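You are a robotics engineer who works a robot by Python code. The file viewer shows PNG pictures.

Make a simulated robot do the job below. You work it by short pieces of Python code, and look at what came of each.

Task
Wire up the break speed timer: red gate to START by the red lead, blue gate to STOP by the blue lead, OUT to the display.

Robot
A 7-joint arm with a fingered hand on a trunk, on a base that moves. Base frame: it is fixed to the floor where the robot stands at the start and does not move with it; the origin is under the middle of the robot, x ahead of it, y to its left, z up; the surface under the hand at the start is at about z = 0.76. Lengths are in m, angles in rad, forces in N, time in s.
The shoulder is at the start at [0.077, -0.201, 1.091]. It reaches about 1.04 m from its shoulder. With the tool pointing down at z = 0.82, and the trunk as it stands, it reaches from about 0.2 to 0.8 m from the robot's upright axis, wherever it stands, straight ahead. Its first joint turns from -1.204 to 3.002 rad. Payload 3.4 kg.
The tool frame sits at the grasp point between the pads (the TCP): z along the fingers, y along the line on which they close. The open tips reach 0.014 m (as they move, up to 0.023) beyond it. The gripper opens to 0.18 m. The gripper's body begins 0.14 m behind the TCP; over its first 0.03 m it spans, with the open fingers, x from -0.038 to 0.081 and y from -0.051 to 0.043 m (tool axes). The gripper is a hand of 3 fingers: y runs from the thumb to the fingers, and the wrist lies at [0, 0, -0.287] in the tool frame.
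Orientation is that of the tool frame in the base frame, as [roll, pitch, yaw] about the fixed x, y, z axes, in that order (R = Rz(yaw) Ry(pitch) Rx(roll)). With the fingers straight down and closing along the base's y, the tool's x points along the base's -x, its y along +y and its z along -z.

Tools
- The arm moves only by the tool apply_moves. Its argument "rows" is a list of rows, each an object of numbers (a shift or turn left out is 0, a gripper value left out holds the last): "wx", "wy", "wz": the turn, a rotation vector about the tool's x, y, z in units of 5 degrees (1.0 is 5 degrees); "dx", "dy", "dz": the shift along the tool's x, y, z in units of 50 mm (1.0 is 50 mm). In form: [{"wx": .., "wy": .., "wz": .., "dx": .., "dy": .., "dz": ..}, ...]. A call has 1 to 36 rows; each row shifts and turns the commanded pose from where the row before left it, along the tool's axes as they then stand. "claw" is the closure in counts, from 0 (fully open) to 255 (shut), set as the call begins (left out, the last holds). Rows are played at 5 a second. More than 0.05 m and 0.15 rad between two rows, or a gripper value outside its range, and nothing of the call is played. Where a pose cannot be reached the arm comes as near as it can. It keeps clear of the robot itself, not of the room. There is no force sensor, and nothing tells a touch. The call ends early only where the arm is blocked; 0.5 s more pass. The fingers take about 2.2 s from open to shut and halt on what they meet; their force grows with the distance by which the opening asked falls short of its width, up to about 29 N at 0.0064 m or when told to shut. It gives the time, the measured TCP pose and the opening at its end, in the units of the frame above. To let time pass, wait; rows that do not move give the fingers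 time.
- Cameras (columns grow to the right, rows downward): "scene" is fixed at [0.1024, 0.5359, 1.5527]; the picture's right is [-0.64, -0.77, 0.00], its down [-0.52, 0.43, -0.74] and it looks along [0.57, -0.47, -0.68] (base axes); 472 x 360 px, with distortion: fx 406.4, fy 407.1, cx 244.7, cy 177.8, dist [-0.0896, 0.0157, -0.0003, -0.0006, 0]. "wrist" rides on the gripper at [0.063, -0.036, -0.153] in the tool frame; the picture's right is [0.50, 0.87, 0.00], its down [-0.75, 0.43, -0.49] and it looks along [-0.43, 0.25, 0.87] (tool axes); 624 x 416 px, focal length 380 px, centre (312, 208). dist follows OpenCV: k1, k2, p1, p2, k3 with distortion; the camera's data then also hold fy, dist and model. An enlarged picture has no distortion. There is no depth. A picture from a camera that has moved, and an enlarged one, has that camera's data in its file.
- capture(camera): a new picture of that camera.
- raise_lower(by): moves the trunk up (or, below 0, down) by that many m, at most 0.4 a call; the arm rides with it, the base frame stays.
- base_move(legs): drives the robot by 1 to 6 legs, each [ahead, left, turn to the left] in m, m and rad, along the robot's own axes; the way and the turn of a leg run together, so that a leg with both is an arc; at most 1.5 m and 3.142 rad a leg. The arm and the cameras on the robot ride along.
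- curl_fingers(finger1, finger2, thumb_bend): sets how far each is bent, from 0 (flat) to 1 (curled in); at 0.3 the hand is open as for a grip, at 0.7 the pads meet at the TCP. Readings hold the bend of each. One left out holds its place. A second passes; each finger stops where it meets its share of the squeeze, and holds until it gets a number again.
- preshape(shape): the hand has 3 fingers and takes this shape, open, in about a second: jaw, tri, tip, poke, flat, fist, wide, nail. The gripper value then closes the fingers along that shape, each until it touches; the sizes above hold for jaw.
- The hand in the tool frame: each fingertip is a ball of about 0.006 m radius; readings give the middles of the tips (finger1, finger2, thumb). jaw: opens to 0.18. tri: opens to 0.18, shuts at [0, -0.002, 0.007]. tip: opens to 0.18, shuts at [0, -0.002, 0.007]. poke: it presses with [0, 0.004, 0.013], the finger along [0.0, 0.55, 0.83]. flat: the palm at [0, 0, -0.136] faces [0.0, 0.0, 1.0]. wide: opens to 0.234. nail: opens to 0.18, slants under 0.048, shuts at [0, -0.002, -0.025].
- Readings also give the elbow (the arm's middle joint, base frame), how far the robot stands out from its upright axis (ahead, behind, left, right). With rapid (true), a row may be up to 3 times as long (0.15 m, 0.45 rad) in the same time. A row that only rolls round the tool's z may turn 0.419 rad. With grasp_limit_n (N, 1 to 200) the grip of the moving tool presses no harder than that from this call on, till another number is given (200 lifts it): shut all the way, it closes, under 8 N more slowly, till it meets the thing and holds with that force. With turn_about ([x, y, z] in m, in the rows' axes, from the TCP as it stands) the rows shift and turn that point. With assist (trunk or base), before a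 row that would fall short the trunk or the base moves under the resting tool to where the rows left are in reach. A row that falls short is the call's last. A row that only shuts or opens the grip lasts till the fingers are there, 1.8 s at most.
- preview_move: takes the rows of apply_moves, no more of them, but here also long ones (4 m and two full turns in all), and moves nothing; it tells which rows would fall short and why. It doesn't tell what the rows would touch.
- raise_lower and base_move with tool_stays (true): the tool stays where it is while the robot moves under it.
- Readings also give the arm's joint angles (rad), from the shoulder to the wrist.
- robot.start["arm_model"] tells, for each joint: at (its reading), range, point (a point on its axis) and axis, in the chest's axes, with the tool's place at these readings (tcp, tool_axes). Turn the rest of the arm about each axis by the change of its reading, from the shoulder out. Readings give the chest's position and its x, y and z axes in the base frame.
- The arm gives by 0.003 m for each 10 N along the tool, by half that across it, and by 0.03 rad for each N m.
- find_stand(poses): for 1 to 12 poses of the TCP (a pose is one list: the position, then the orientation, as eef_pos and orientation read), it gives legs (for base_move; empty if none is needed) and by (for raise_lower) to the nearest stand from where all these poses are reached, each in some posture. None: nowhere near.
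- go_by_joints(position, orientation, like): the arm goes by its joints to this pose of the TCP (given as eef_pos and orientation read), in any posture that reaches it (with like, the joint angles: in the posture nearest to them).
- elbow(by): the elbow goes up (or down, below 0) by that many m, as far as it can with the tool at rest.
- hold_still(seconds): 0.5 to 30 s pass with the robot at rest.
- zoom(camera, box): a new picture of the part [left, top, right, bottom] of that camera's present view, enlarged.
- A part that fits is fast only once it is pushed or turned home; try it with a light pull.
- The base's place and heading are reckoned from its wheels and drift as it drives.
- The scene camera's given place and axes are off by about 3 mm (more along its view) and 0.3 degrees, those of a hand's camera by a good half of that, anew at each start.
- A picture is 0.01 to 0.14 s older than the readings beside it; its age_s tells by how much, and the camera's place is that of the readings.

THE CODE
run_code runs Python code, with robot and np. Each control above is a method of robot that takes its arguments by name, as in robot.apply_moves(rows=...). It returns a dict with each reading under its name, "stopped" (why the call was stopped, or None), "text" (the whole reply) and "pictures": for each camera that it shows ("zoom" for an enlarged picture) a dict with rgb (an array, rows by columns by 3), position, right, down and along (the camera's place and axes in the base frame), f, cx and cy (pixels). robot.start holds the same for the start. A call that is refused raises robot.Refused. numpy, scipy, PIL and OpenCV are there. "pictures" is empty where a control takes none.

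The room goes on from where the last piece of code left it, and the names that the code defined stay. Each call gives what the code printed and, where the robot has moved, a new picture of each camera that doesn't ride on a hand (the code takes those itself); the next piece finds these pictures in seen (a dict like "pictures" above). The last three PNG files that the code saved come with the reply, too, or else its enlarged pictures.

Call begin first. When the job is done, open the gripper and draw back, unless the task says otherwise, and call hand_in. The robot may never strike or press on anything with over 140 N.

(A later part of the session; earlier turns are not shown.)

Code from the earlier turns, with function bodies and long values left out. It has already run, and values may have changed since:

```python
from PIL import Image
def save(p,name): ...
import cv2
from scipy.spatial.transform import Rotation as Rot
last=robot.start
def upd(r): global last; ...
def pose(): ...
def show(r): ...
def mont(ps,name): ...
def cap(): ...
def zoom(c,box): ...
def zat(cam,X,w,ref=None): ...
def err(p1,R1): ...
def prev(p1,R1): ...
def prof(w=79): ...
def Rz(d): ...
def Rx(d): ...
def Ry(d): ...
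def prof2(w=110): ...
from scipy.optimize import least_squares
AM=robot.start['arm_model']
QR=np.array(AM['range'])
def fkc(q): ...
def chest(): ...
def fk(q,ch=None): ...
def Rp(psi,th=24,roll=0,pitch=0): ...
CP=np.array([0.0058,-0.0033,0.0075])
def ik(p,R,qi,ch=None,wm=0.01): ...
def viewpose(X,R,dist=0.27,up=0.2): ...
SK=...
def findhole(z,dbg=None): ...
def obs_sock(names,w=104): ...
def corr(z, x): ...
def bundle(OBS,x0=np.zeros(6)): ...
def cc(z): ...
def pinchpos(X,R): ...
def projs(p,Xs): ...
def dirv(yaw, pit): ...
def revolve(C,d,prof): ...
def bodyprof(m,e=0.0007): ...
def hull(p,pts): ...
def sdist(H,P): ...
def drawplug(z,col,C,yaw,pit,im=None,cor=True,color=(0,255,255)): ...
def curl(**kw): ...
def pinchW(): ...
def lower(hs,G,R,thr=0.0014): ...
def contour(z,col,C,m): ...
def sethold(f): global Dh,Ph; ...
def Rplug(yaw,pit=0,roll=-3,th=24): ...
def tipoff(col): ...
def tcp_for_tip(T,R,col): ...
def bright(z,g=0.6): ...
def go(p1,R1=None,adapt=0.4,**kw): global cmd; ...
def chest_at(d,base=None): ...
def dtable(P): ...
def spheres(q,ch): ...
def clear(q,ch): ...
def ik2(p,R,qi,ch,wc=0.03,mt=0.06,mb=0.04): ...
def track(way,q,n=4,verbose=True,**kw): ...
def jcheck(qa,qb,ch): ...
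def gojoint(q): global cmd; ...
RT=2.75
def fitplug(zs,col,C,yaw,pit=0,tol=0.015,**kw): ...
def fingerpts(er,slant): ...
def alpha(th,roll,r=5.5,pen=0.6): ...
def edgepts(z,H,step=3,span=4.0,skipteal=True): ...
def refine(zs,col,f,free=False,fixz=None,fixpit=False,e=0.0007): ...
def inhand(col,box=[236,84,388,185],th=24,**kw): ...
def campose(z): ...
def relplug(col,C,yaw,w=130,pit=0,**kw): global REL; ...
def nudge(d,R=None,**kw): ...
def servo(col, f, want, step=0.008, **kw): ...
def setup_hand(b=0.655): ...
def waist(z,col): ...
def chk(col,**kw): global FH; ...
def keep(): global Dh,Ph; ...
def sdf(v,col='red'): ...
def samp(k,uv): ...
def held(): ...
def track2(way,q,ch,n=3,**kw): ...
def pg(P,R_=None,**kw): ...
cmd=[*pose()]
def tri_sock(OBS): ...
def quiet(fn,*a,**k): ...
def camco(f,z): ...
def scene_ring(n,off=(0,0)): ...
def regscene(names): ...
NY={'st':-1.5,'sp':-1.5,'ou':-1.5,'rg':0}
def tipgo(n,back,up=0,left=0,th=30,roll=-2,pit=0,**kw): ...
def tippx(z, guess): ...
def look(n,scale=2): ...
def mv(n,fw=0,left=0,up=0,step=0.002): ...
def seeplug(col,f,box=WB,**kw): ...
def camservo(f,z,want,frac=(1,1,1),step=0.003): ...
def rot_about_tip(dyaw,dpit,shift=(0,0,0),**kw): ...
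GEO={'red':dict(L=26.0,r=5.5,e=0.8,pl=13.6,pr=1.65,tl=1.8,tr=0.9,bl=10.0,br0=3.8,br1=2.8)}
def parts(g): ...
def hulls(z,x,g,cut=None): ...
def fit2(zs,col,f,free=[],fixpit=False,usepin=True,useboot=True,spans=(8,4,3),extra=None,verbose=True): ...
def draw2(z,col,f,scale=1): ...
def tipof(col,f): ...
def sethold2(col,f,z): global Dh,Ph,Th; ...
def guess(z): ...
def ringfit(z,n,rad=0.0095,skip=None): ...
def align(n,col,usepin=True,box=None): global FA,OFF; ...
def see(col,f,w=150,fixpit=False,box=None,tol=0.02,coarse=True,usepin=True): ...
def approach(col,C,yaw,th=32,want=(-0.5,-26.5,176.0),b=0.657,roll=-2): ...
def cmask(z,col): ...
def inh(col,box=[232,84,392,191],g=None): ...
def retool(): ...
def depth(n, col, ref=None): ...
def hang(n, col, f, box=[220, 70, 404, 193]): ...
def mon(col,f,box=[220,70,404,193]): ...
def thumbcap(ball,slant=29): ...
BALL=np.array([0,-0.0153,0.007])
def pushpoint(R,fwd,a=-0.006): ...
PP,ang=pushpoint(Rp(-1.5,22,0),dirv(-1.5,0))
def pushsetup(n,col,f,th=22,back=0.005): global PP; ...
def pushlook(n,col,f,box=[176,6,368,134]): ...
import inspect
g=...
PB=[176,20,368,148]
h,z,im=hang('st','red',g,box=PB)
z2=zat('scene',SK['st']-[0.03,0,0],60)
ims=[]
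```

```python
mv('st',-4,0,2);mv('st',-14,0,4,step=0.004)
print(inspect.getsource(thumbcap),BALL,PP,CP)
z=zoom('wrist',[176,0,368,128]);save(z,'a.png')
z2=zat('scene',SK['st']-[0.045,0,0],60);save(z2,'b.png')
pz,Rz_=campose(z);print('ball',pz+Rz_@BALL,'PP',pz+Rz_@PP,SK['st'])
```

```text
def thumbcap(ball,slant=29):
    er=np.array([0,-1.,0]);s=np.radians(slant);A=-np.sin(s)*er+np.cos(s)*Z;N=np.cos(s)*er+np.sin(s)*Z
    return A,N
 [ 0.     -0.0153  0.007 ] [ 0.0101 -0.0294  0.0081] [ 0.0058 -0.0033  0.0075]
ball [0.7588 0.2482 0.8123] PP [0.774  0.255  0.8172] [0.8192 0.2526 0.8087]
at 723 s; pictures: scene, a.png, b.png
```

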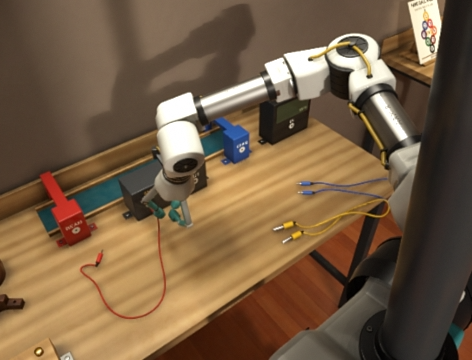

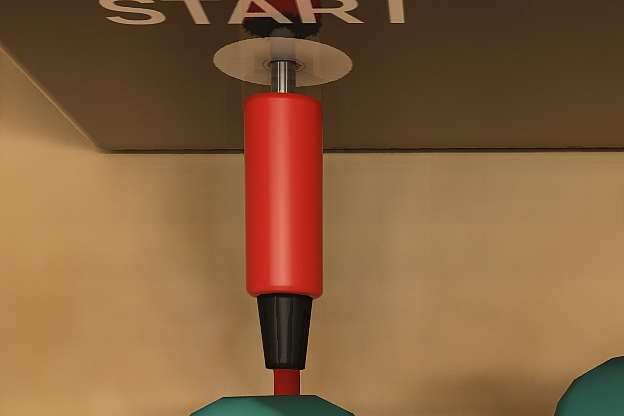

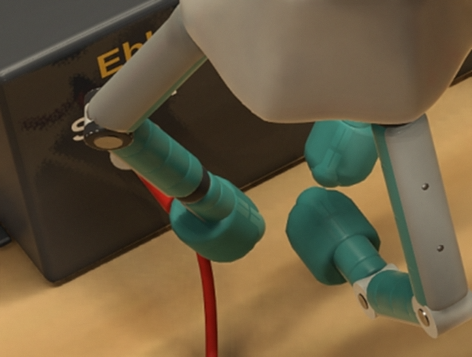

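```python
mv('st',-15,0,40,step=0.01)
print(robot.start['arm_model'])
```

```text
{'at': [2.09317, 0.12339, -1.21004, 1.37916, 1.84097, -2.01097, -0.1946], 'range': [[-1.15192, 2.96706], [-0.40143, 2.56563], [-2.56563, 2.56563], [0.03491, 2.51327], [-2.86234, 2.86234], [-2.00713, 2.00713], [-3.00197, 3.00197]], 'point': [[0.0149, -0.124, 0.0001], [0.0148, -0.1989, 0.0003], [0.1139, -0.213, 0.0579], [0.3424, -0.2162, 0.204], [0.3798, -0.1247, 0.2686], [0.4647, 0.0771, 0.3903], [0.4757, 0.077, 0.3364]], 'axis': [[-0.0004, -1.0, 0.0019], [0.5029, -0.0018, -0.8644], [0.8577, -0.1226, 0.4993], [-0.5082, -0.3486, 0.7875], [0.0873, 0.8889, 0.4498], [0.9614, -0.1934, 0.1958], [0.199, -0.003, -0.98]], 'slides': [False, False, False, False, False, False, False], 'tcp': [0.5219, 0.0763, 0.1088], 'tool_axes': [[-0.98, 0.0, -0.199], [0.0006, 1.0, -0.0029], [0.199, -0.003, -0.98]]}
at 725 s; pictures: scene
```

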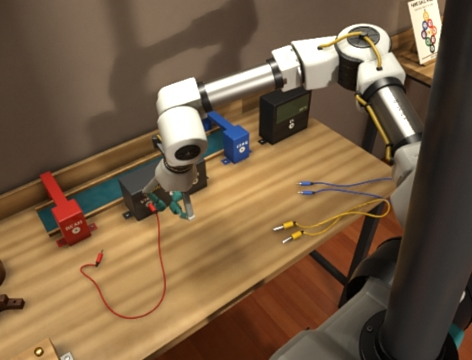

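```python
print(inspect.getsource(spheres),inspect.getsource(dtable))
def Ra(yaw,tilt,roll=0):
    z=dirv(yaw,-tilt);x=np.cross(z,[0,0,1.]);x/=np.linalg.norm(x);y=np.cross(z,x)
    return np.c_[x,y,z]@Rz(roll)
from scipy.spatial.transform import Slerp
def path(p0,R0,p1,R1,q,ch,n=10):
    sl=Slerp([0,1],Rot.from_matrix([R0,R1]));out=[]
    for t in np.linspace(0,1,n+1)[1:]:
        q,e,tb,bb=ik2(p0*(1-t)+p1*t,sl(t).as_matrix(),q,ch,mt=0.02);out.append((e,tb,bb))
    return q,np.array(out)
q0=np.array(last['joint angles']);p0,R0=pose();ch=chest()
for roll in (0,-120,120):
    R1=Ra(-1.5,10,roll);print(roll,np.round(R1,2).tolist(),'turn',np.degrees(Rot.from_matrix(R1@R0.T).magnitude()))
    for base in (0,-0.15):
        ch2=(ch[0]+[base,0,0],ch[1])
        q,o=path(p0+[base,0,0],R0,np.array([0.72,0.255,0.90]),R1,q0,ch2)
        q2,o2=path(np.array([0.72,0.255,0.90]),R1,np.array([0.79,0.253,0.81]),R1,q,ch2,4)
        print(' base',base,np.round(q,2),np.round(q2,2),'maxerr',o[:,0].max().round(4),o2[:,0].max().round(4),'table',o2[:,1].min().round(3),'body',min(o[:,2].min(),o2[:,2].min()).round(3))
```

```text
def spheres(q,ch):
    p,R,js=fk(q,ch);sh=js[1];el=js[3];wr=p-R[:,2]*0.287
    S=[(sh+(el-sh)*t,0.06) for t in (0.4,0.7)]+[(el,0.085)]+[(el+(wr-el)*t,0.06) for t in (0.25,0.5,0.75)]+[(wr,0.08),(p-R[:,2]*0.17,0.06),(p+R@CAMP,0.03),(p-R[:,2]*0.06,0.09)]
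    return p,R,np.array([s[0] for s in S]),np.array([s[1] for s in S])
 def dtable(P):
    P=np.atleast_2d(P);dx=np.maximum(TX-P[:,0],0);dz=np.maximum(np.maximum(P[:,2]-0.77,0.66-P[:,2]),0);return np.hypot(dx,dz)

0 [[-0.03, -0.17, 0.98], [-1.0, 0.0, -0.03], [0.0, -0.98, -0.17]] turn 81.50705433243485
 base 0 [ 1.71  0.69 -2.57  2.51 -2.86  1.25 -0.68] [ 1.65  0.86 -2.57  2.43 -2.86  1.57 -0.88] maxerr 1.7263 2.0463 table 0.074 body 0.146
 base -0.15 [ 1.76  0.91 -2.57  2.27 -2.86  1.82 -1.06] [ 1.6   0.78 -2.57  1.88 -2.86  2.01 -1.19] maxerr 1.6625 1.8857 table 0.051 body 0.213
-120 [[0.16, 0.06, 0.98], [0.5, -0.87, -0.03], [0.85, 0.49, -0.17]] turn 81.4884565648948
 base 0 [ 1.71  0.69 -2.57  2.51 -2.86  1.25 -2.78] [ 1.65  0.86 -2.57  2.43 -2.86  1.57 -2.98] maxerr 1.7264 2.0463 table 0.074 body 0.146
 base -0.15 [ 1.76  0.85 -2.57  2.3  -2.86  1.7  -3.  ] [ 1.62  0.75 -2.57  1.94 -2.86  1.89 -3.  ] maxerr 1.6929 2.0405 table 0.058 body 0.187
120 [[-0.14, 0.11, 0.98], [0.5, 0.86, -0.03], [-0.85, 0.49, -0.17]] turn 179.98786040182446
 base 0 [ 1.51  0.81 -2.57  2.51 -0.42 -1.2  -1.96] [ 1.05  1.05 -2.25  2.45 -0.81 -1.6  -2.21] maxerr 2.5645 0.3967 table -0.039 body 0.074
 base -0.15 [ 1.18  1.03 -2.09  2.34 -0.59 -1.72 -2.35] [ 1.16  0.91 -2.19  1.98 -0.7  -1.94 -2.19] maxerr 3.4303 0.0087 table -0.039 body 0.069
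at 725 s; pictures: none, as the robot has not moved
```

```python
rng=np.random.default_rng(0)
import time
t0=time.time()
for dx,dy,dz in ((0,0,0),(-0.2,0,0),(-0.2,0.15,0),(-0.3,0.1,0),(-0.2,-0.2,0)):
    ch2=(ch[0]+[dx,dy,dz],ch[1]);R1=Ra(-1.5,12,0);sols=[]
    for k in range(14):
        qi=QR[:,0]+rng.random(7)*(QR[:,1]-QR[:,0])
        q,e=ik(np.array([0.79,0.253,0.81]),R1,qi,ch2)
        if e<0.01:
            tb,bb=clear(q,ch2);sols.append((np.round(q,2).tolist(),round(tb[:7].min(),3),round(bb.min(),3)))
    print((dx,dy,dz))
    seenq=[]
    for s in sols:
        if all(np.abs(np.array(s[0])-t).max()>0.3 for t in seenq): seenq.append(np.array(s[0]));print('   ',s)
print(time.time()-t0)
```

```text
(0, 0, 0)
    ([0.66, 1.0, -2.09, 2.27, 2.05, 1.92, -1.16], np.float64(0.02), np.float64(0.15))
    ([2.01, -0.2, 2.55, 2.27, 0.22, -1.77, -2.65], np.float64(0.02), np.float64(0.086))
    ([0.8, 1.04, -1.94, 2.47, -0.84, -1.7, 1.76], np.float64(0.02), np.float64(0.15))
(-0.2, 0, 0)
    ([1.45, 0.78, -2.57, 1.76, -0.49, -2.01, 2.26], np.float64(0.019), np.float64(0.208))
(-0.2, 0.15, 0)
(-0.3, 0.1, 0)
(-0.2, -0.2, 0)
    ([1.25, 0.35, -2.24, 1.34, -0.63, -2.01, 2.02], np.float64(0.02), np.float64(0.139))
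12.169668197631836
at 725 s; pictures: none, as the robot has not moved
```

```python
print(fk(np.array(last['joint angles']))[0],pose()[0])
```

```text
[0.6894 0.376  1.1697] [0.7327 0.2362 0.8547]
at 725 s; pictures: none, as the robot has not moved
```

```python
q0=np.array(AM['at']);print(fk(np.array(last['joint angles']))[0],pose()[0])
qn=np.array(last['joint angles']);pn,Rn=pose();ch=chest()
for roll in (0,-120):
    R1=Ra(-1.5,10,roll)
    for base in ((0,0,0),(-0.15,0,0),(-0.15,0,-0.1)):
        base=np.array(base);ch2=(ch[0]+base,ch[1])
        q,o=path(pn+base,Rn,np.array([0.72,0.255,0.90]),R1,qn,ch2)
        q2,o2=path(np.array([0.72,0.255,0.90]),R1,np.array([0.79,0.253,0.81]),R1,q,ch2,4)
        print(roll,' base',base,np.round(q,2),np.round(q2,2),'maxerr',o[:,0].max().round(4),o2[:,0].max().round(4),'table',np.round(clear(q2,ch2)[0],3),'body',min(o[:,2].min(),o2[:,2].min()).round(3))
```

```text
[0.7288 0.2369 0.859 ] [0.7327 0.2362 0.8547]
0  base [0 0 0] [ 2.09  0.07 -2.37  2.26 -2.79  1.79  2.51] [ 1.95 -0.05 -2.57  1.94 -2.86  1.62  2.63] maxerr 0.0034 0.021 table [ 0.362  0.352  0.343  0.284  0.2    0.116  0.012  0.011  0.074 -0.038] body 0.071
0  base [-0.15  0.    0.  ] [ 2.08  0.15 -2.4   1.87 -2.86  1.38  2.37] [ 1.91 -0.03 -2.57  1.49 -2.86  1.2   2.5 ] maxerr 0.0052 0.0819 table [ 0.434  0.384  0.335  0.278  0.196  0.115  0.016  0.014  0.077 -0.036] body 0.15
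0  base [-0.15  0.   -0.1 ] [ 2.12  0.39 -2.12  1.95 -2.81  1.36  2.03] [ 2.05  0.16 -2.38  1.65 -2.86  1.19  2.29] maxerr 0.0058 0.0107 table [ 0.381  0.336  0.297  0.247  0.173  0.101  0.011  0.011  0.073 -0.039] body 0.159
-120  base [0 0 0] [ 2.15 -0.03 -2.44  2.24 -2.72  1.75  0.54] [ 1.95 -0.05 -2.57  1.94 -2.86  1.62  0.54] maxerr 0.0029 0.0211 table [ 0.362  0.352  0.343  0.284  0.2    0.116  0.012  0.011  0.074 -0.038] body 0.071
-120  base [-0.15  0.    0.  ] [ 2.08  0.15 -2.4   1.87 -2.86  1.38  0.28] [ 1.91 -0.03 -2.57  1.49 -2.86  1.2   0.41] maxerr 0.0034 0.082 table [ 0.434  0.384  0.335  0.278  0.196  0.115  0.016  0.014  0.077 -0.036] body 0.147
-120  base [-0.15  0.   -0.1 ] [ 2.19  0.32 -2.21  1.95 -2.77  1.33  0.02] [ 2.05  0.16 -2.38  1.65 -2.86  1.19  0.2 ] maxerr 0.0058 0.0103 table [ 0.381  0.336  0.297  0.247  0.173  0.101  0.011  0.011  0.074 -0.039] body 0.155
at 725 s; pictures: none, as the robot has not moved
```

```python
for dx,dy,dz in ((0,0,0),(0,0,-0.1)):
    ch2=(ch[0]+[dx,dy,dz],ch[1]);R1=Ra(-1.5,12,-120);sols=[]
    for k in range(16):
        qi=QR[:,0]+rng.random(7)*(QR[:,1]-QR[:,0])
        q,e,tb,bb=ik2(np.array([0.79,0.253,0.81]),R1,qi,ch2,wc=0.001,mt=-0.05)
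        if e<0.01:
            tb,bb=clear(q,ch2);sols.append((np.round(q,2).tolist(),round(tb[:6].min(),3),round(bb.min(),3),np.round(fk(q,ch2)[2][3],2)))
    print((dx,dy,dz))
    seenq=[]
    for s in sols:
        if all(np.abs(np.array(s[0])-t).max()>0.3 for t in seenq): seenq.append(np.array(s[0]));print('   ',s)
print(prev([0.74,0.255,0.86],Ra(-1.5,12,-120)))
print(prev([0.74,0.255,0.86],Ra(-1.5,12,0)))
```

```text
(0, 0, 0)
    ([0.24, 0.17, -0.71, 1.86, -0.86, -0.89, 2.09], np.float64(0.023), np.float64(0.04), array([0.24, 0.06, 0.75]))
    ([0.37, 0.35, -0.62, 2.1, 2.64, 1.06, -1.24], np.float64(0.024), np.float64(0.114), array([ 0.28, -0.01,  0.78]))
    ([1.96, -0.01, -2.54, 1.96, -2.86, 1.58, 0.5], np.float64(0.123), np.float64(0.15), array([0.55, 0.13, 1.2 ]))
    ([1.61, 0.43, -2.41, 1.97, -0.22, -1.6, -2.9], np.float64(0.091), np.float64(0.15), array([ 0.52, -0.04,  1.07]))
(0, 0, -0.1)
    ([1.89, 0.43, -2.45, 2.17, -0.04, -1.61, -2.89], np.float64(0.09), np.float64(0.143), array([ 0.53, -0.04,  1.07]))
    ([0.39, 0.17, -0.75, 2.05, -0.67, -1.15, 1.89], np.float64(-0.002), np.float64(0.07), array([0.29, 0.06, 0.67]))
    ([0.4, 0.2, -0.44, 2.24, 2.79, 1.18, -1.57], np.float64(-0.002), np.float64(0.091), array([0.29, 0.04, 0.67]))
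    ([2.14, 0.15, -2.37, 2.11, -2.79, 1.54, 0.32], np.float64(0.116), np.float64(0.143), array([0.53, 0.07, 1.17]))
every row is in reach
fingertips at the last pose, as now bent (base frame): [[0.753, 0.255, 0.882], [0.714, 0.248, 0.862], [0.745, 0.268, 0.851]]
every row is in reach
fingertips at the last pose, as now bent (base frame): [[0.745, 0.233, 0.847], [0.715, 0.262, 0.862], [0.75, 0.254, 0.874]]
at 725 s; pictures: scene
```

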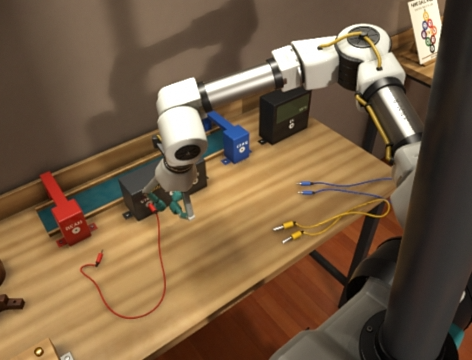

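```python
go([0.72,0.245,0.93],cmd[1],step=0.02,quiet=True)
print(prev([0.72,0.255,0.92],Ra(-1.5,18,0)))
go([0.72,0.255,0.92],Ra(-1.5,18,0),step=0.02,astep=0.08)
upd(robot.preshape(shape='tri'));upd(robot.apply_moves(rows=[{}]*3,claw=205,grasp_limit_n=12));upd(robot.hold_still(seconds=0.7));show(last);print(last['elbow'])
save(cap(),'a.png')
```

```text
every row is in reach
fingertips at the last pose, as now bent (base frame): [[0.722, 0.233, 0.906], [0.694, 0.261, 0.923], [0.73, 0.253, 0.932]]
at [0.7194 0.2545 0.9199] err mm [-0.6 -0.5 -0.1] deg [-0.17  0.24  0.28] w 0.0193
{'time_s': 735.0, 'eef_pos': [0.7196, 0.2544, 0.9197], 'orientation': [-1.89, -0.003, -1.592], 'width': 0.0348, 'bend': [0.62, 0.62, 0.62], 'fingertips': [[0.0208, 0.0116, 0.008], [-0.02, 0.0114, 0.0065], [-0.0001, -0.024, 0.0064]], 'joint angles': [1.843, 0.496, -1.901, 2.342, -2.855, 1.744, 1.916]}
[0.5186, -0.0472, 1.1703]
at 735 s; pictures: scene, a.png
```

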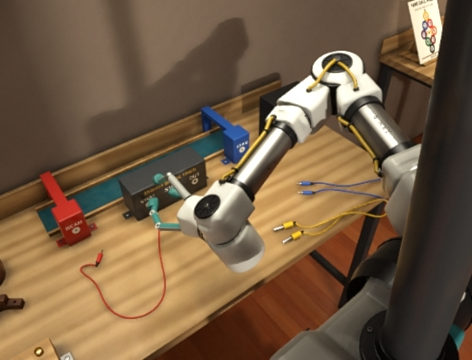

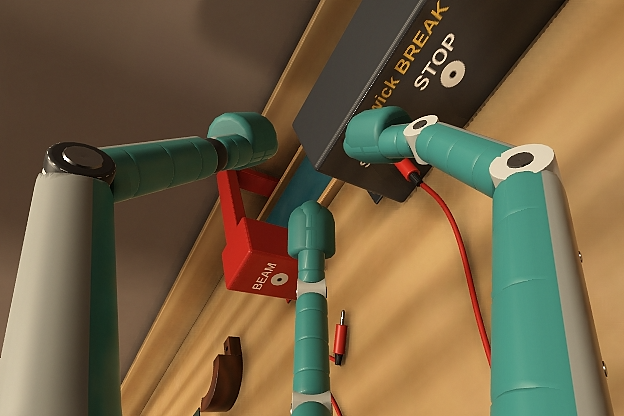

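```python
RA=Ra(-1.5,15,0)
print(prev([0.785,0.2535,0.809],RA))
go([0.765,0.255,0.85],RA,step=0.012);show(last)
c=cap();save(c,'a.png')
z=zat('wrist',SK['st']-[0.02,0,0],160,c);save(z,'b.png')
```

```text
every row is in reach
fingertips at the last pose, as now bent (base frame): [[0.79, 0.232, 0.795], [0.79, 0.273, 0.795], [0.798, 0.253, 0.83]]
at [0.7655 0.2554 0.8486] err mm [ 0.5  0.4 -1.4] deg [-0.17  0.08  0.06] w 0.0348
{'time_s': 736.9, 'eef_pos': [0.7655, 0.2554, 0.8486], 'orientation': [-1.834, -0.003, -1.596], 'width': 0.0348, 'bend': [0.62, 0.62, 0.62], 'fingertips': [[0.0208, 0.0116, 0.008], [-0.02, 0.0114, 0.0065], [-0.0001, -0.024, 0.0064]], 'joint angles': [2.005, 0.168, -2.354, 2.126, -2.854, 1.621, 2.391]}
at 737 s; pictures: scene, a.png, b.png
```

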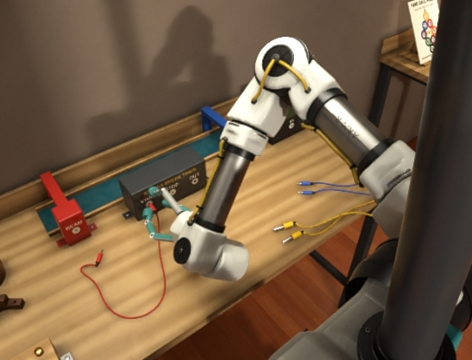

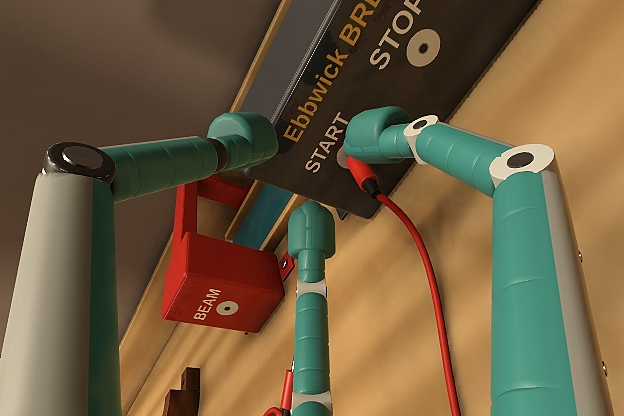

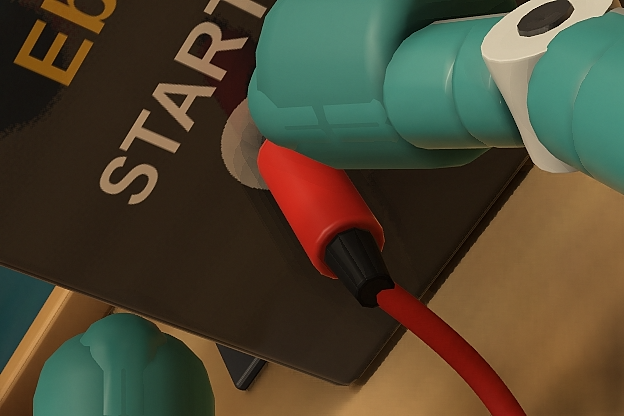

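```python
go([0.765,0.255,0.826],RA,step=0.008);upd(robot.hold_still(seconds=0.5))
AX_B=[252,108,372,188+20]
c=cap();z=zat('wrist',SK['st']-[0.02,0,0],140,c)
f0=(SK['st']-dirv(-1.5,3)*0.018,-1.5,3)
g=quiet(fitplug,[z],'red',*f0,tol=0.025,fixpit=True);g=fit2([z],'red',g,useboot=False,usepin=False)
X,circ,rs=ringfit(z,'st',skip=hulls(cc(z),np.r_[g[0],g[1]/1000,g[2]/1000],GEO['red'])[0]);print(X,rs,SK['st'])
im=draw2(z,'red',g,1.3);cv2.polylines(im,[np.round(((circ+.5)*1.3-.5)*8).astype(np.int32)],True,(255,0,255),1,cv2.LINE_AA,3)
mont([im,c],'a.png')
save(zat('scene',[0.74,0.25,0.8],110),'b.png')
```

```text
at [0.7641 0.2548 0.8271] err mm [-0.9 -0.2  1.1] deg [-0.17  0.03 -0.  ] w 0.0348
fit2 [0.7982 0.2523 0.8076] yaw -2.7 pit 1.7 {} n 128 med px 0.12
[0.8165 0.2516 0.8079] 0.1605581941587602 [0.8192 0.2526 0.8087]
at 738 s; pictures: scene, a.png, b.png
```

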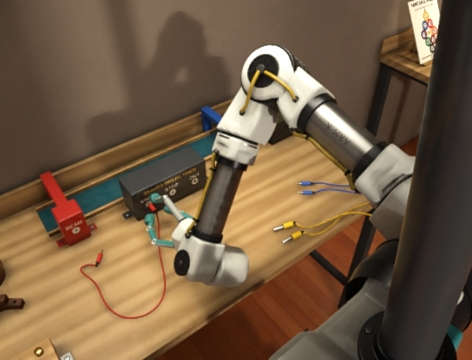

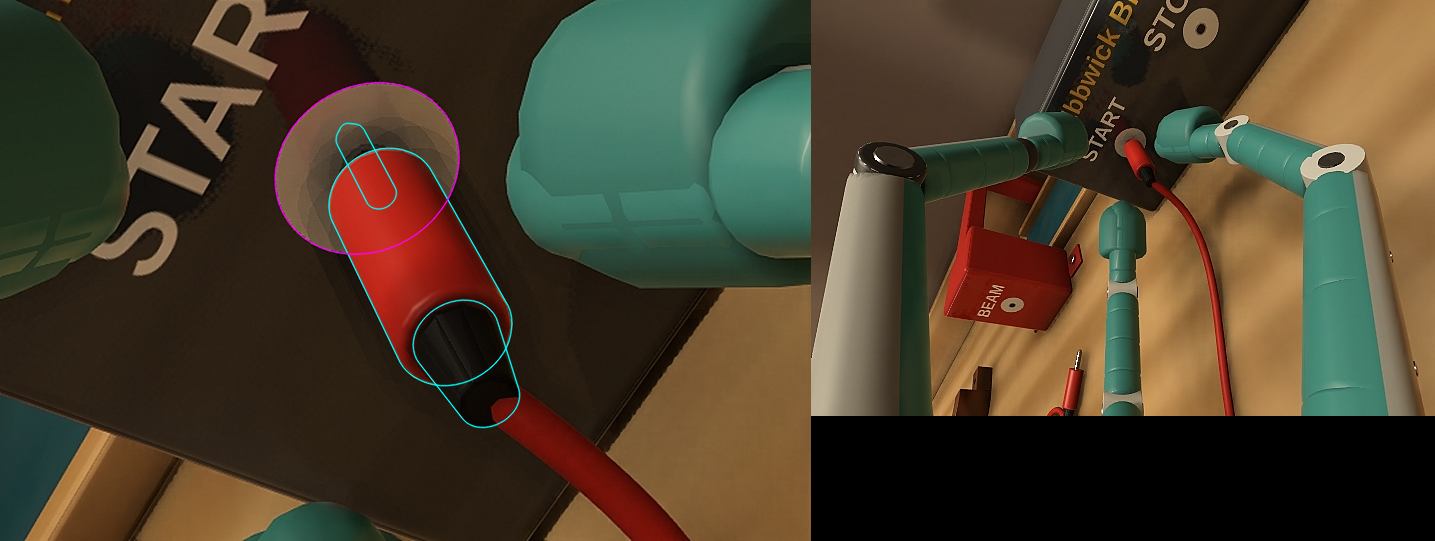

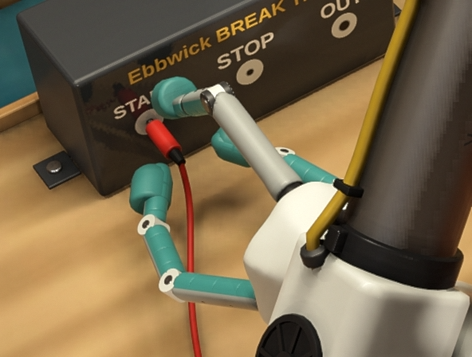

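```python
RA=Ra(-1.5,11,0);TC=np.array([0,-0.0003,0.007])
fw=dirv(-1.5,0);G=g[0]-dirv(g[1],g[2])*0.004
print(prev(G-RA@TC+fw*0.006,RA))
go(G-RA@TC-fw*0.025+[0,0,0.004],RA,step=0.005,astep=0.04);upd(robot.hold_still(seconds=0.5));show(last)
def axlook(n,col,f,w=130,ring=True,scale=1.3):
    z=zoom('wrist',[312-w/2,150-w/3,312+w/2,150+w/3]);pz,Rz_=campose(z)
    g=fit2([z],col,f,useboot=False,usepin=False,spans=(14,8,4,3),verbose=False)
    im=draw2(z,col,g,scale);gapf=np.nan;X=None
    if ring:
        X,circ,rs=ringfit(z,n,skip=hulls(cc(z),np.r_[g[0],g[1]/1000,g[2]/1000],GEO[col])[0]);gapf=((X-g[0])@dirv(NY[n],0))*1000-GEO[col]['L']/2
        cv2.polylines(im,[np.round(((circ+.5)*scale-.5)*8).astype(np.int32)],True,(255,0,255),1,cv2.LINE_AA,3)
    T=pz+Rz_@TC
    print(last['time_s'],'plug-tips',np.round(Rz(NY[n]).T@(g[0]-T)*1000,1),'dyaw',round(g[1]-NY[n],1),'pit',round(g[2],1),'gap',round(gapf,1),'ring-tips',X is not None and np.round(Rz(NY[n]).T@(X-T)*1000,1),'lag',np.round(Rz(NY[n]).T@err(*cmd)[0]*1000,1),'w',last['width'])
    return g,z,im
g,z,im=axlook('st','red',g)
mont([im,zat('scene',[0.72,0.25,0.8],130)],'a.png')
```

```text
every row is in reach
fingertips at the last pose, as now bent (base frame): [[0.797, 0.233, 0.794], [0.797, 0.274, 0.795], [0.803, 0.253, 0.83]]
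at [0.7618 0.2517 0.8125] err mm [-0.5 -1.6  0. ] deg [ 0.17 -0.16  0.17] w 0.0348
{'time_s': 740.1, 'eef_pos': [0.7621, 0.2516, 0.8122], 'orientation': [-1.76, 0.002, -1.593], 'width': 0.0348, 'bend': [0.62, 0.62, 0.62], 'fingertips': [[0.0208, 0.0116, 0.008], [-0.02, 0.0114, 0.0065], [-0.0001, -0.024, 0.0064]], 'joint angles': [1.962, -0.035, -2.546, 2.046, -2.862, 1.696, 2.639]}
740.1 plug-tips [29.1  2.5 -5.7] dyaw -1.7 pit 2.3 gap 32.6 ring-tips [ 74.7  12.2 -12.6] lag [ 0.  -1.1 -0.3] w 0.0348
at 740 s; pictures: scene, a.png
```

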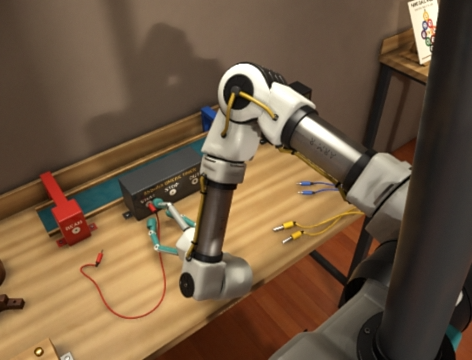

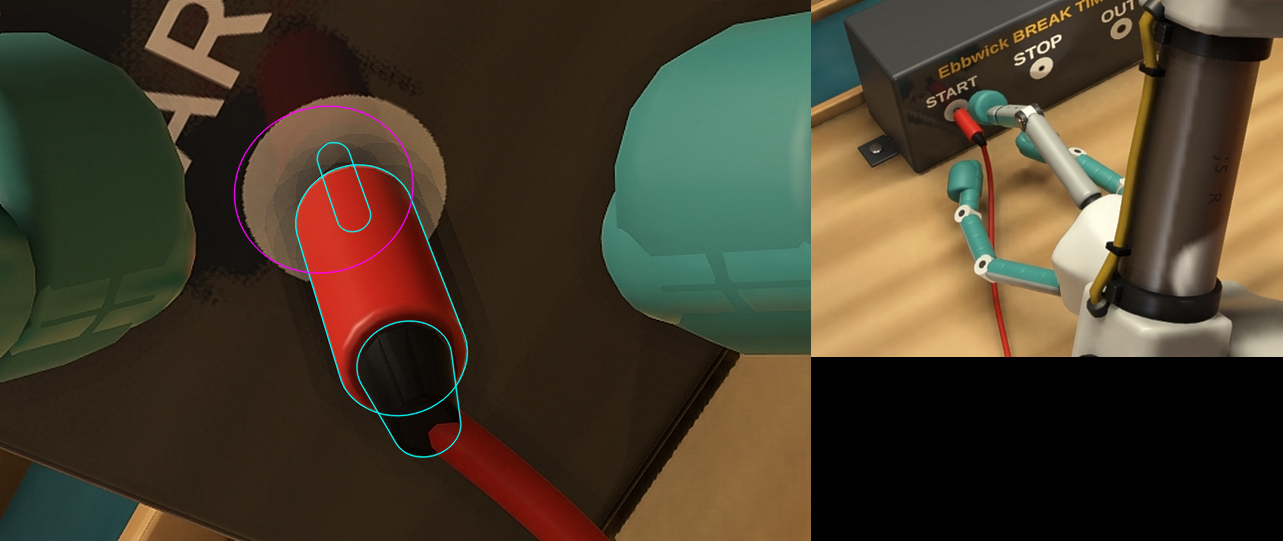

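```python
def ringfit2(z,n,X0,skip,rad=0.0095):
    w=cc(z);nv=dirv(NY[n],0);a=np.cross([0,0,1],nv);b=np.array([0,0,1.])
    th=np.linspace(0,2*np.pi,120,endpoint=False);circ=lambda X,r=rad:X+r*(np.outer(np.cos(th),a)+np.outer(np.sin(th),b))
    im=np.asarray(z['rgb']).astype(np.float32);gr=cv2.GaussianBlur(im.min(axis=2),(0,0),1.0);H,W=gr.shape
    def samp(P): return cv2.remap(gr,P[:,0].astype(np.float32)[None],P[:,1].astype(np.float32)[None],cv2.INTER_LINEAR,borderMode=cv2.BORDER_REPLICATE)[0]
    def score(X):
        Pi,Po=projs(w,circ(X,rad-0.0004)),projs(w,circ(X,rad+0.0004));ok=sdist(skip,Pi)>3 if skip is not None else np.ones(len(Pi),bool)
        return np.clip(samp(Pi)-samp(Po),-15,25)[ok].sum()
    cam=np.array(w['position']);d=(X0-cam)/np.linalg.norm(X0-cam);e1=np.cross(d,b);e1/=np.linalg.norm(e1);e2=np.cross(d,e1)
    best=max(((score(X0+(i*e1+j*e2)*0.0005),i,j) for i in range(-8,9) for j in range(-8,9)));X=X0+(best[1]*e1+best[2]*e2)*0.0005
    for span in (7,4,3):
        P=edgepts(z,projs(w,circ(X)),span=span,step=2)
        if skip is not None: P=P[sdist(skip,P)>5]
        s=least_squares(lambda x:np.r_[sdist(projs(w,circ(x)),P)/(0.15*span),((x-X0)@d)/0.002],X,x_scale=0.001,loss='cauchy');X=s.x
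    return X,projs(w,circ(X)),np.median(abs(s.fun))*0.15*span
def axlook(n,col,f,w=130,ring=True,scale=1.3,gap0=5):
    z=zoom('wrist',[312-w/2,150-w/3,312+w/2,150+w/3]);pz,Rz_=campose(z)
    g=fit2([z],col,f,useboot=False,usepin=False,spans=(14,8,4,3),verbose=False)
    im=draw2(z,col,g,scale);gapf=np.nan;X=None
    if ring:
        X,circ,rs=ringfit2(z,n,g[0]+dirv(g[1],g[2])*(GEO[col]['L']/2+gap0)/1000,hulls(cc(z),np.r_[g[0],g[1]/1000,g[2]/1000],GEO[col])[0]);gapf=((X-g[0])@dirv(NY[n],0))*1000-GEO[col]['L']/2
        cv2.polylines(im,[np.round(((circ+.5)*scale-.5)*8).astype(np.int32)],True,(255,0,255),1,cv2.LINE_AA,3)
    T=pz+Rz_@TC
    print(last['time_s'],'plug-tips',np.round(Rz(NY[n]).T@(g[0]-T)*1000,1),'dyaw',round(g[1]-NY[n],1),'pit',round(g[2],1),'gap',round(gapf,1),'ring-tips',X is not None and np.round(Rz(NY[n]).T@(X-T)*1000,1),'lag',np.round(Rz(NY[n]).T@err(*cmd)[0]*1000,1),'w',last['width'])
    return g,z,im
g,z,im0=axlook('st','red',g)
mv('st',14,1.5,-4,step=0.004)
g,z,im1=axlook('st','red',g)
mont([im0,im1],'a.png');show(last)
```

```text
740.1 plug-tips [29.1  2.5 -5.8] dyaw -1.7 pit 2.3 gap 3.6 ring-tips [45.8  1.7 -4.6] lag [ 0.  -1.1 -0.3] w 0.0348
741.8 plug-tips [-5.2 -8.2  5.4] dyaw 2.4 pit -3.3 gap 23.8 ring-tips [31.6 -0.9  0.4] lag [ 0.1  0.  -2.4] w 0.0348
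{'time_s': 741.8, 'eef_pos': [0.7762, 0.2538, 0.8061], 'orientation': [-1.76, 0.002, -1.593], 'width': 0.0348, 'bend': [0.62, 0.62, 0.62], 'fingertips': [[0.0208, 0.0116, 0.008], [-0.02, 0.0114, 0.0065], [-0.0001, -0.024, 0.0064]], 'joint angles': [1.944, -0.042, -2.559, 1.99, -2.869, 1.655, 2.637]}
at 742 s; pictures: scene, a.png
```

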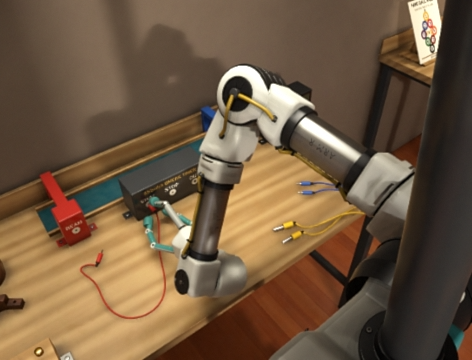

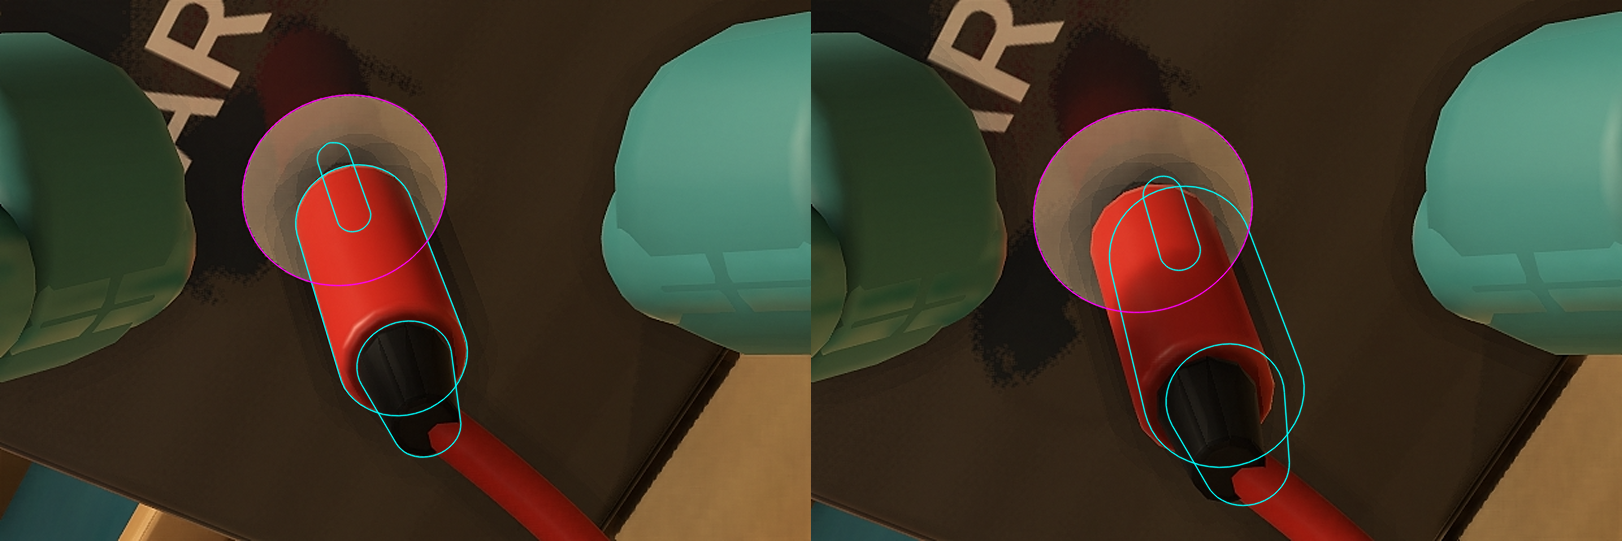

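```python
def axlook(n,col,f=None,w=130,scale=1.3,gap0=5,cy=150):
    z=zoom('wrist',[312-w/2,cy-w/3,312+w/2,cy+w/3]);pz,Rz_=campose(z);T=pz+Rz_@TC
    f=(SK[n]-dirv(NY[n],2)*(GEO[col]['L']/2+gap0)/1000,NY[n],2)
    g=f
    try:
        g=quiet(fitplug,[z],col,*f,tol=0.025,fixpit=True);g=fit2([z],col,g,useboot=False,usepin=False,spans=(6,4,3),verbose=False)
    except Exception as e: print('plug fit failed')
    im=draw2(z,col,g,scale);sk=hulls(cc(z),np.r_[g[0],g[1]/1000,g[2]/1000],GEO[col])[0]
    X,circ,rs=ringfit2(z,n,SK[n]+DS,sk);gapf=((X-g[0])@dirv(NY[n],0))*1000-GEO[col]['L']/2
    cv2.polylines(im,[np.round(((circ+.5)*scale-.5)*8).astype(np.int32)],True,(255,0,255),1,cv2.LINE_AA,3)
    global RT;RT=Rz(NY[n]).T@(X-T)*1000
    print(last['time_s'],'plug-tips',np.round(Rz(NY[n]).T@(g[0]-T)*1000,1),'dyaw',round(g[1]-NY[n],1),'pit',round(g[2],1),'gap',round(gapf,1),'ring-tips',np.round(RT,1),'lag',np.round(Rz(NY[n]).T@err(*cmd)[0]*1000,1),'w',last['width'])
    return g,z,im
DS=np.array([-0.003,-0.001,-0.001])
mv('st',9,-0.9,0.2,step=0.003)
g,z,im0=axlook('st','red')
mont([im0,zat('scene',[0.76,0.25,0.8],90)],'a.png');show(last)
```

```text
743.6 plug-tips [ 5.6 -0.2 -2.2] dyaw -1.8 pit 2.4 gap 3.8 ring-tips [22.4 -1.  -1.1] lag [-0.2  2.   0.4] w 0.0348
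{'time_s': 743.6, 'eef_pos': [0.785, 0.2547, 0.8091], 'orientation': [-1.76, 0.002, -1.602], 'width': 0.0348, 'bend': [0.62, 0.62, 0.62], 'fingertips': [[0.0208, 0.0116, 0.008], [-0.02, 0.0114, 0.0065], [-0.0001, -0.024, 0.0064]], 'joint angles': [1.948, -0.035, -2.552, 1.967, -2.862, 1.632, 2.625]}
at 744 s; pictures: scene, a.png
```

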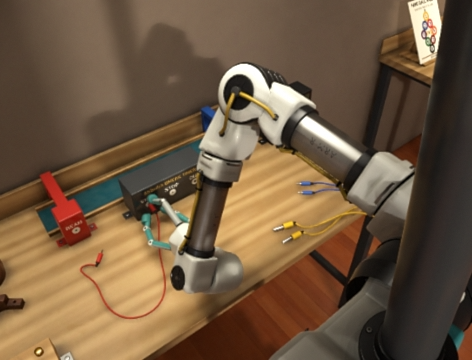

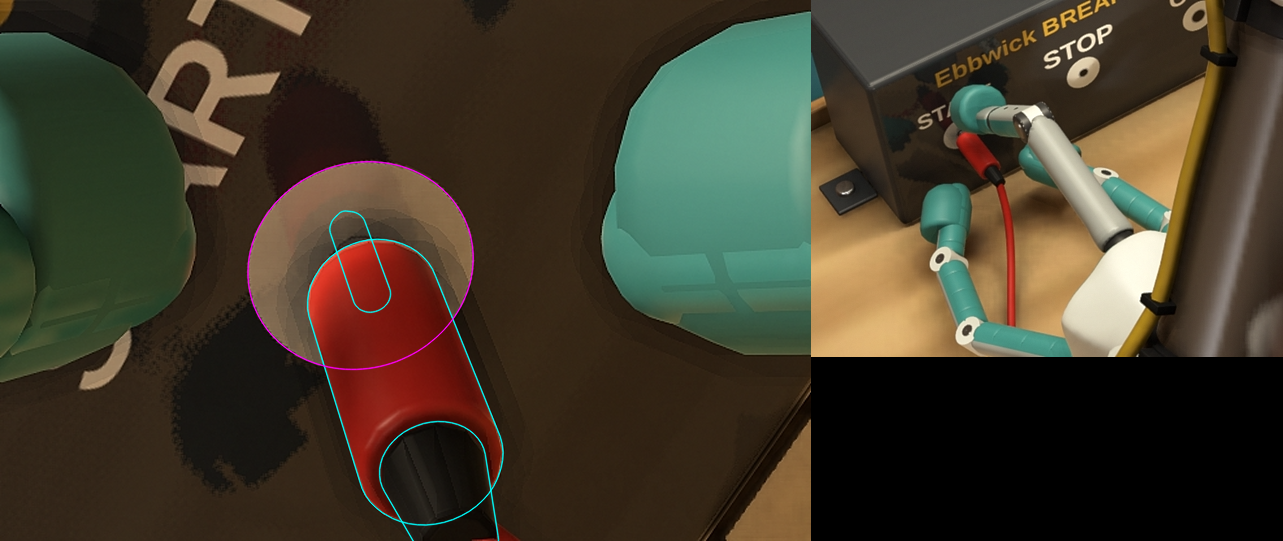

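```python
mv('st',0,-0.8,-0.9)
upd(robot.apply_moves(rows=[{}]*3,claw=230,grasp_limit_n=8));upd(robot.hold_still(seconds=0.5));print(last['fingertips'])
g,z,im0=axlook('st','red',cy=165,w=150)
mont([im0,zat('scene',[0.78,0.25,0.8],70)],'a.png')
```

```text
[[0.0135, 0.0085, 0.0078], [-0.0129, 0.0079, 0.0087], [-0.0002, -0.0153, 0.0079]]
747.4 plug-tips [ 4.7  0.5 -0.3] dyaw 0.7 pit 0.2 gap 3.9 ring-tips [21.6  0.7 -0. ] lag [ 1.   0.9 -0.7] w 0.0163
at 747 s; pictures: scene, a.png
```

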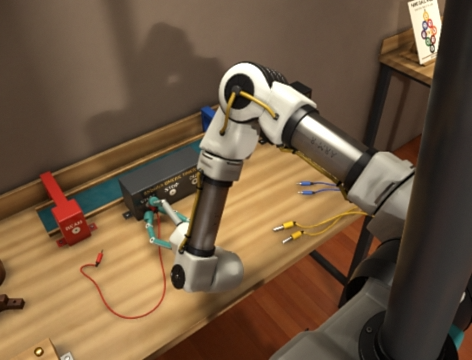

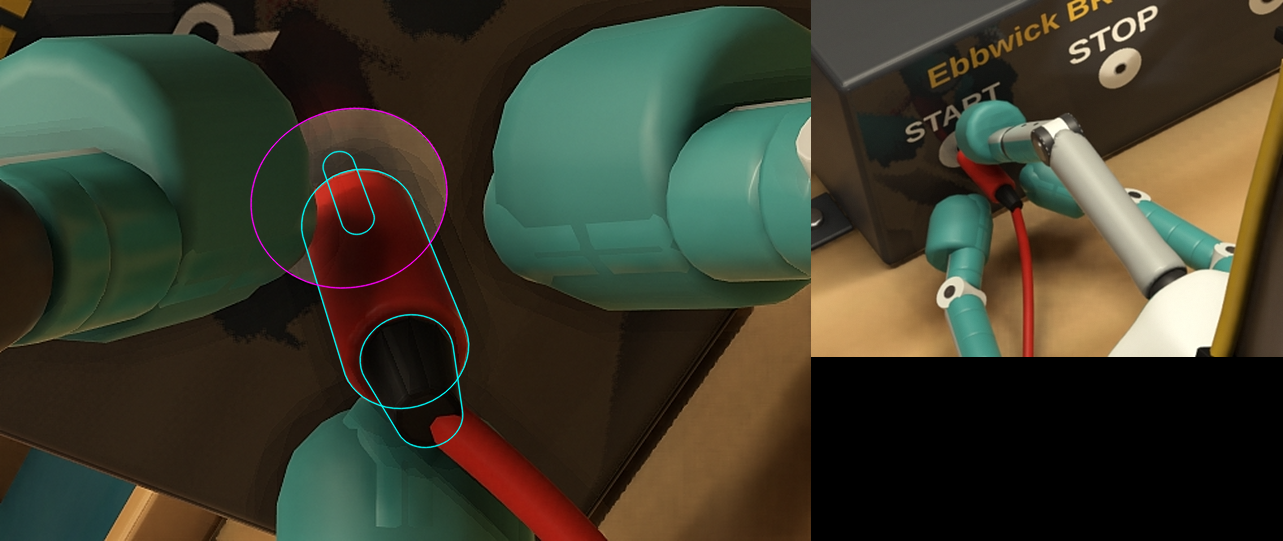

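```python
mv('st',0,0.6,0.7)
upd(robot.apply_moves(rows=[{}]*3,claw=255,grasp_limit_n=8));upd(robot.hold_still(seconds=0.7));print(last['fingertips'],last['width'])
def axpic(w=150,cy=165,scale=1.3,g=0.75):
    z=zoom('wrist',[312-w/2,cy-w/3,312+w/2,cy+w/3]);return z,cv2.resize(bright(z,g),None,fx=scale,fy=scale,interpolation=cv2.INTER_CUBIC)
z,im0=axpic()
mont([im0,zat('scene',[0.79,0.25,0.8],60)],'a.png')
```

```text
[[0.0068, 0.004, 0.0072], [-0.01, 0.0061, 0.0081], [0.0001, -0.0084, 0.007]] 0.0058
at 750 s; pictures: scene, a.png
```

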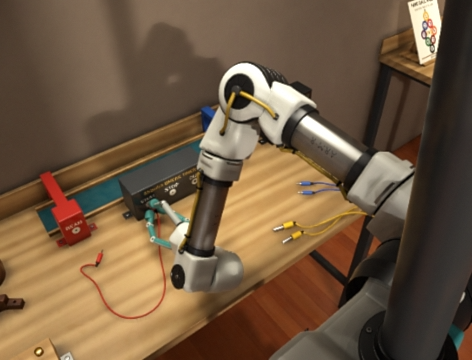

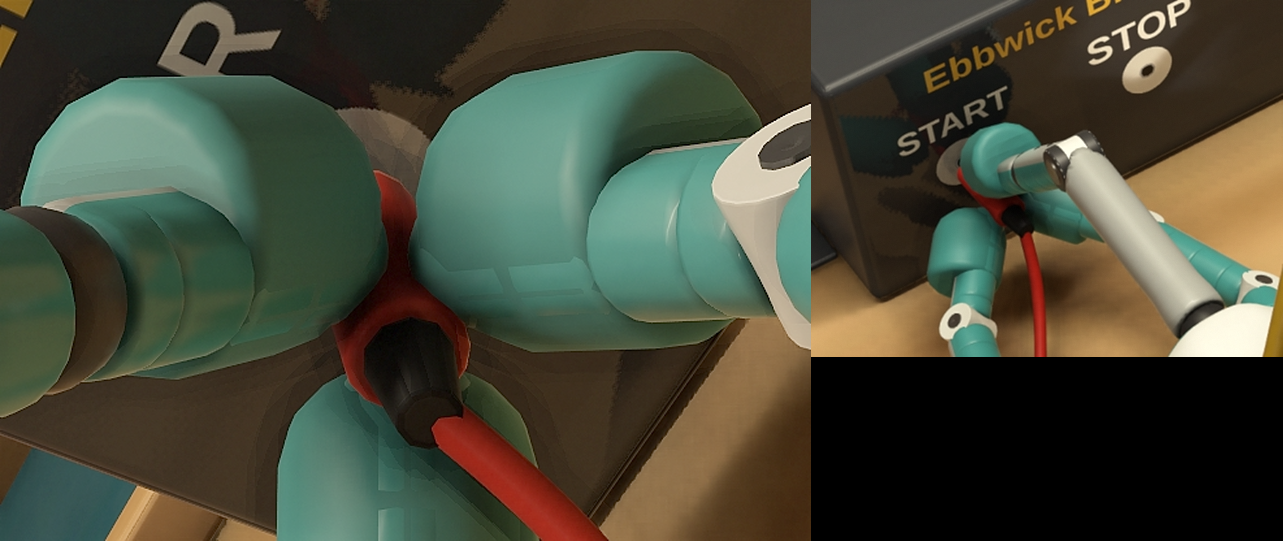

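```python
upd(robot.apply_moves(rows=[{}]*3,claw=255,grasp_limit_n=20));upd(robot.hold_still(seconds=0.7));print(last['fingertips'],last['width'])
ims=[];sc=[]
def rec():
    z,im=axpic(w=170,cy=150);ims.append(im[:,180:600]);sc.append(np.asarray(zat('scene',[0.80,0.25,0.805],40)['rgb'])[:,26:446].astype(np.uint8))
    print(last['time_s'],last['fingertips'],last['width'],'lag',np.round(err(*cmd)[0]*1000,1))
rec()
for s in (1.5,1.5,1.5):
    mv('st',s);rec()
Image.fromarray(np.vstack([np.hstack(ims),np.hstack(sc)])).save('a.png')
```

```text
[[0.0063, 0.0037, 0.0071], [-0.01, 0.0061, 0.0081], [-0.0005, -0.0066, 0.0075]] 0.0058
751.5 [[0.0063, 0.0037, 0.0071], [-0.01, 0.0061, 0.0081], [-0.0005, -0.0066, 0.0075]] 0.0058 lag [ 1.1 -0.3  0. ]
752.6 [[0.0063, 0.0037, 0.0071], [-0.01, 0.0065, 0.0083], [0.0004, -0.0072, 0.0063]] 0.006 lag [-0.8 -0.3  0.4]
753.4 [[0.0052, 0.0037, 0.0057], [-0.0106, 0.0066, 0.0077], [0.0004, -0.0072, 0.0063]] 0.0058 lag [-1.9 -0.3  0.4]
754.3 [[0.0052, 0.0037, 0.0057], [-0.0098, 0.0066, 0.0073], [-0.0005, -0.0059, 0.0063]] 0.0066 lag [-1.6  0.7 -1.1]
at 754 s; pictures: scene, a.png
```

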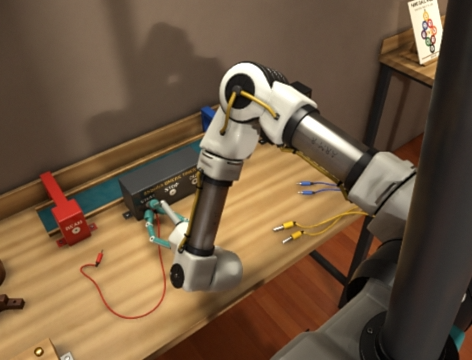

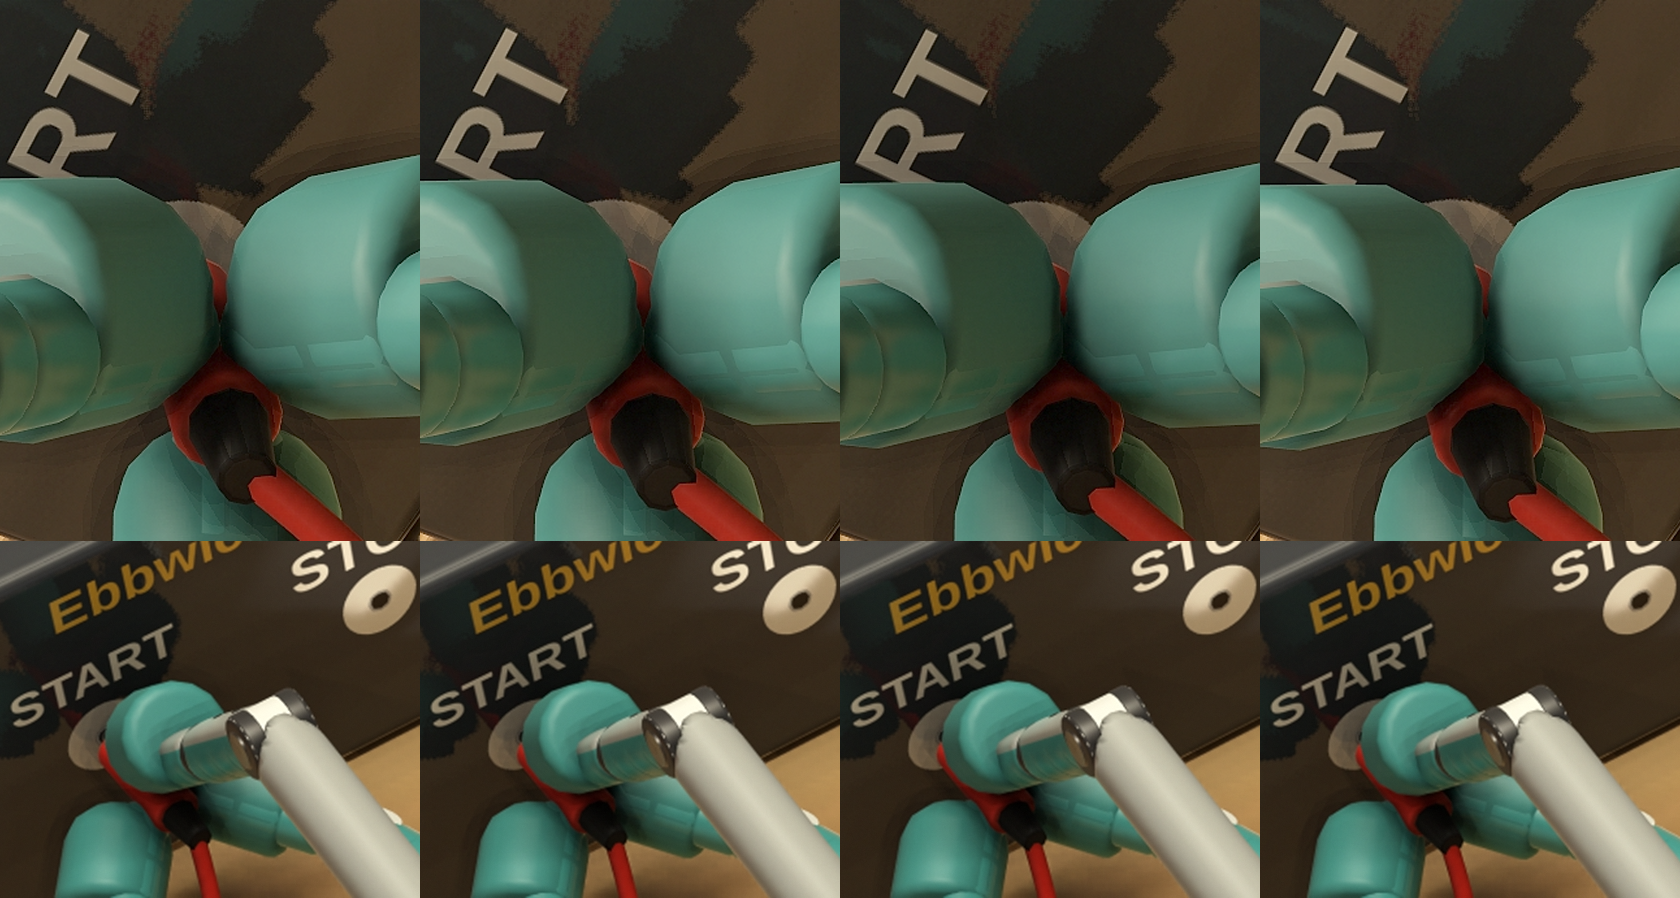

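```python
ims=[];sc=[]
for s in (2,2,2):
    mv('st',s);rec()
Image.fromarray(np.vstack([np.hstack(ims),np.hstack(sc)])).save('a.png')
```

```text
755.7 [[0.0052, 0.0037, 0.0057], [-0.0098, 0.0066, 0.0073], [-0.0005, -0.0059, 0.0063]] 0.0062 lag [-3.1  1.1  0. ]
757.0 [[0.0052, 0.0037, 0.0057], [-0.0098, 0.0066, 0.0073], [-0.0001, -0.0067, 0.0057]] 0.0063 lag [-3.9  1.  -2.1]
758.4 [[0.0052, 0.0037, 0.0057], [-0.01, 0.0061, 0.0067], [0.0001, -0.0059, 0.0059]] 0.0063 lag [-4.5  1.1 -1.7]
at 758 s; pictures: scene, a.png
```

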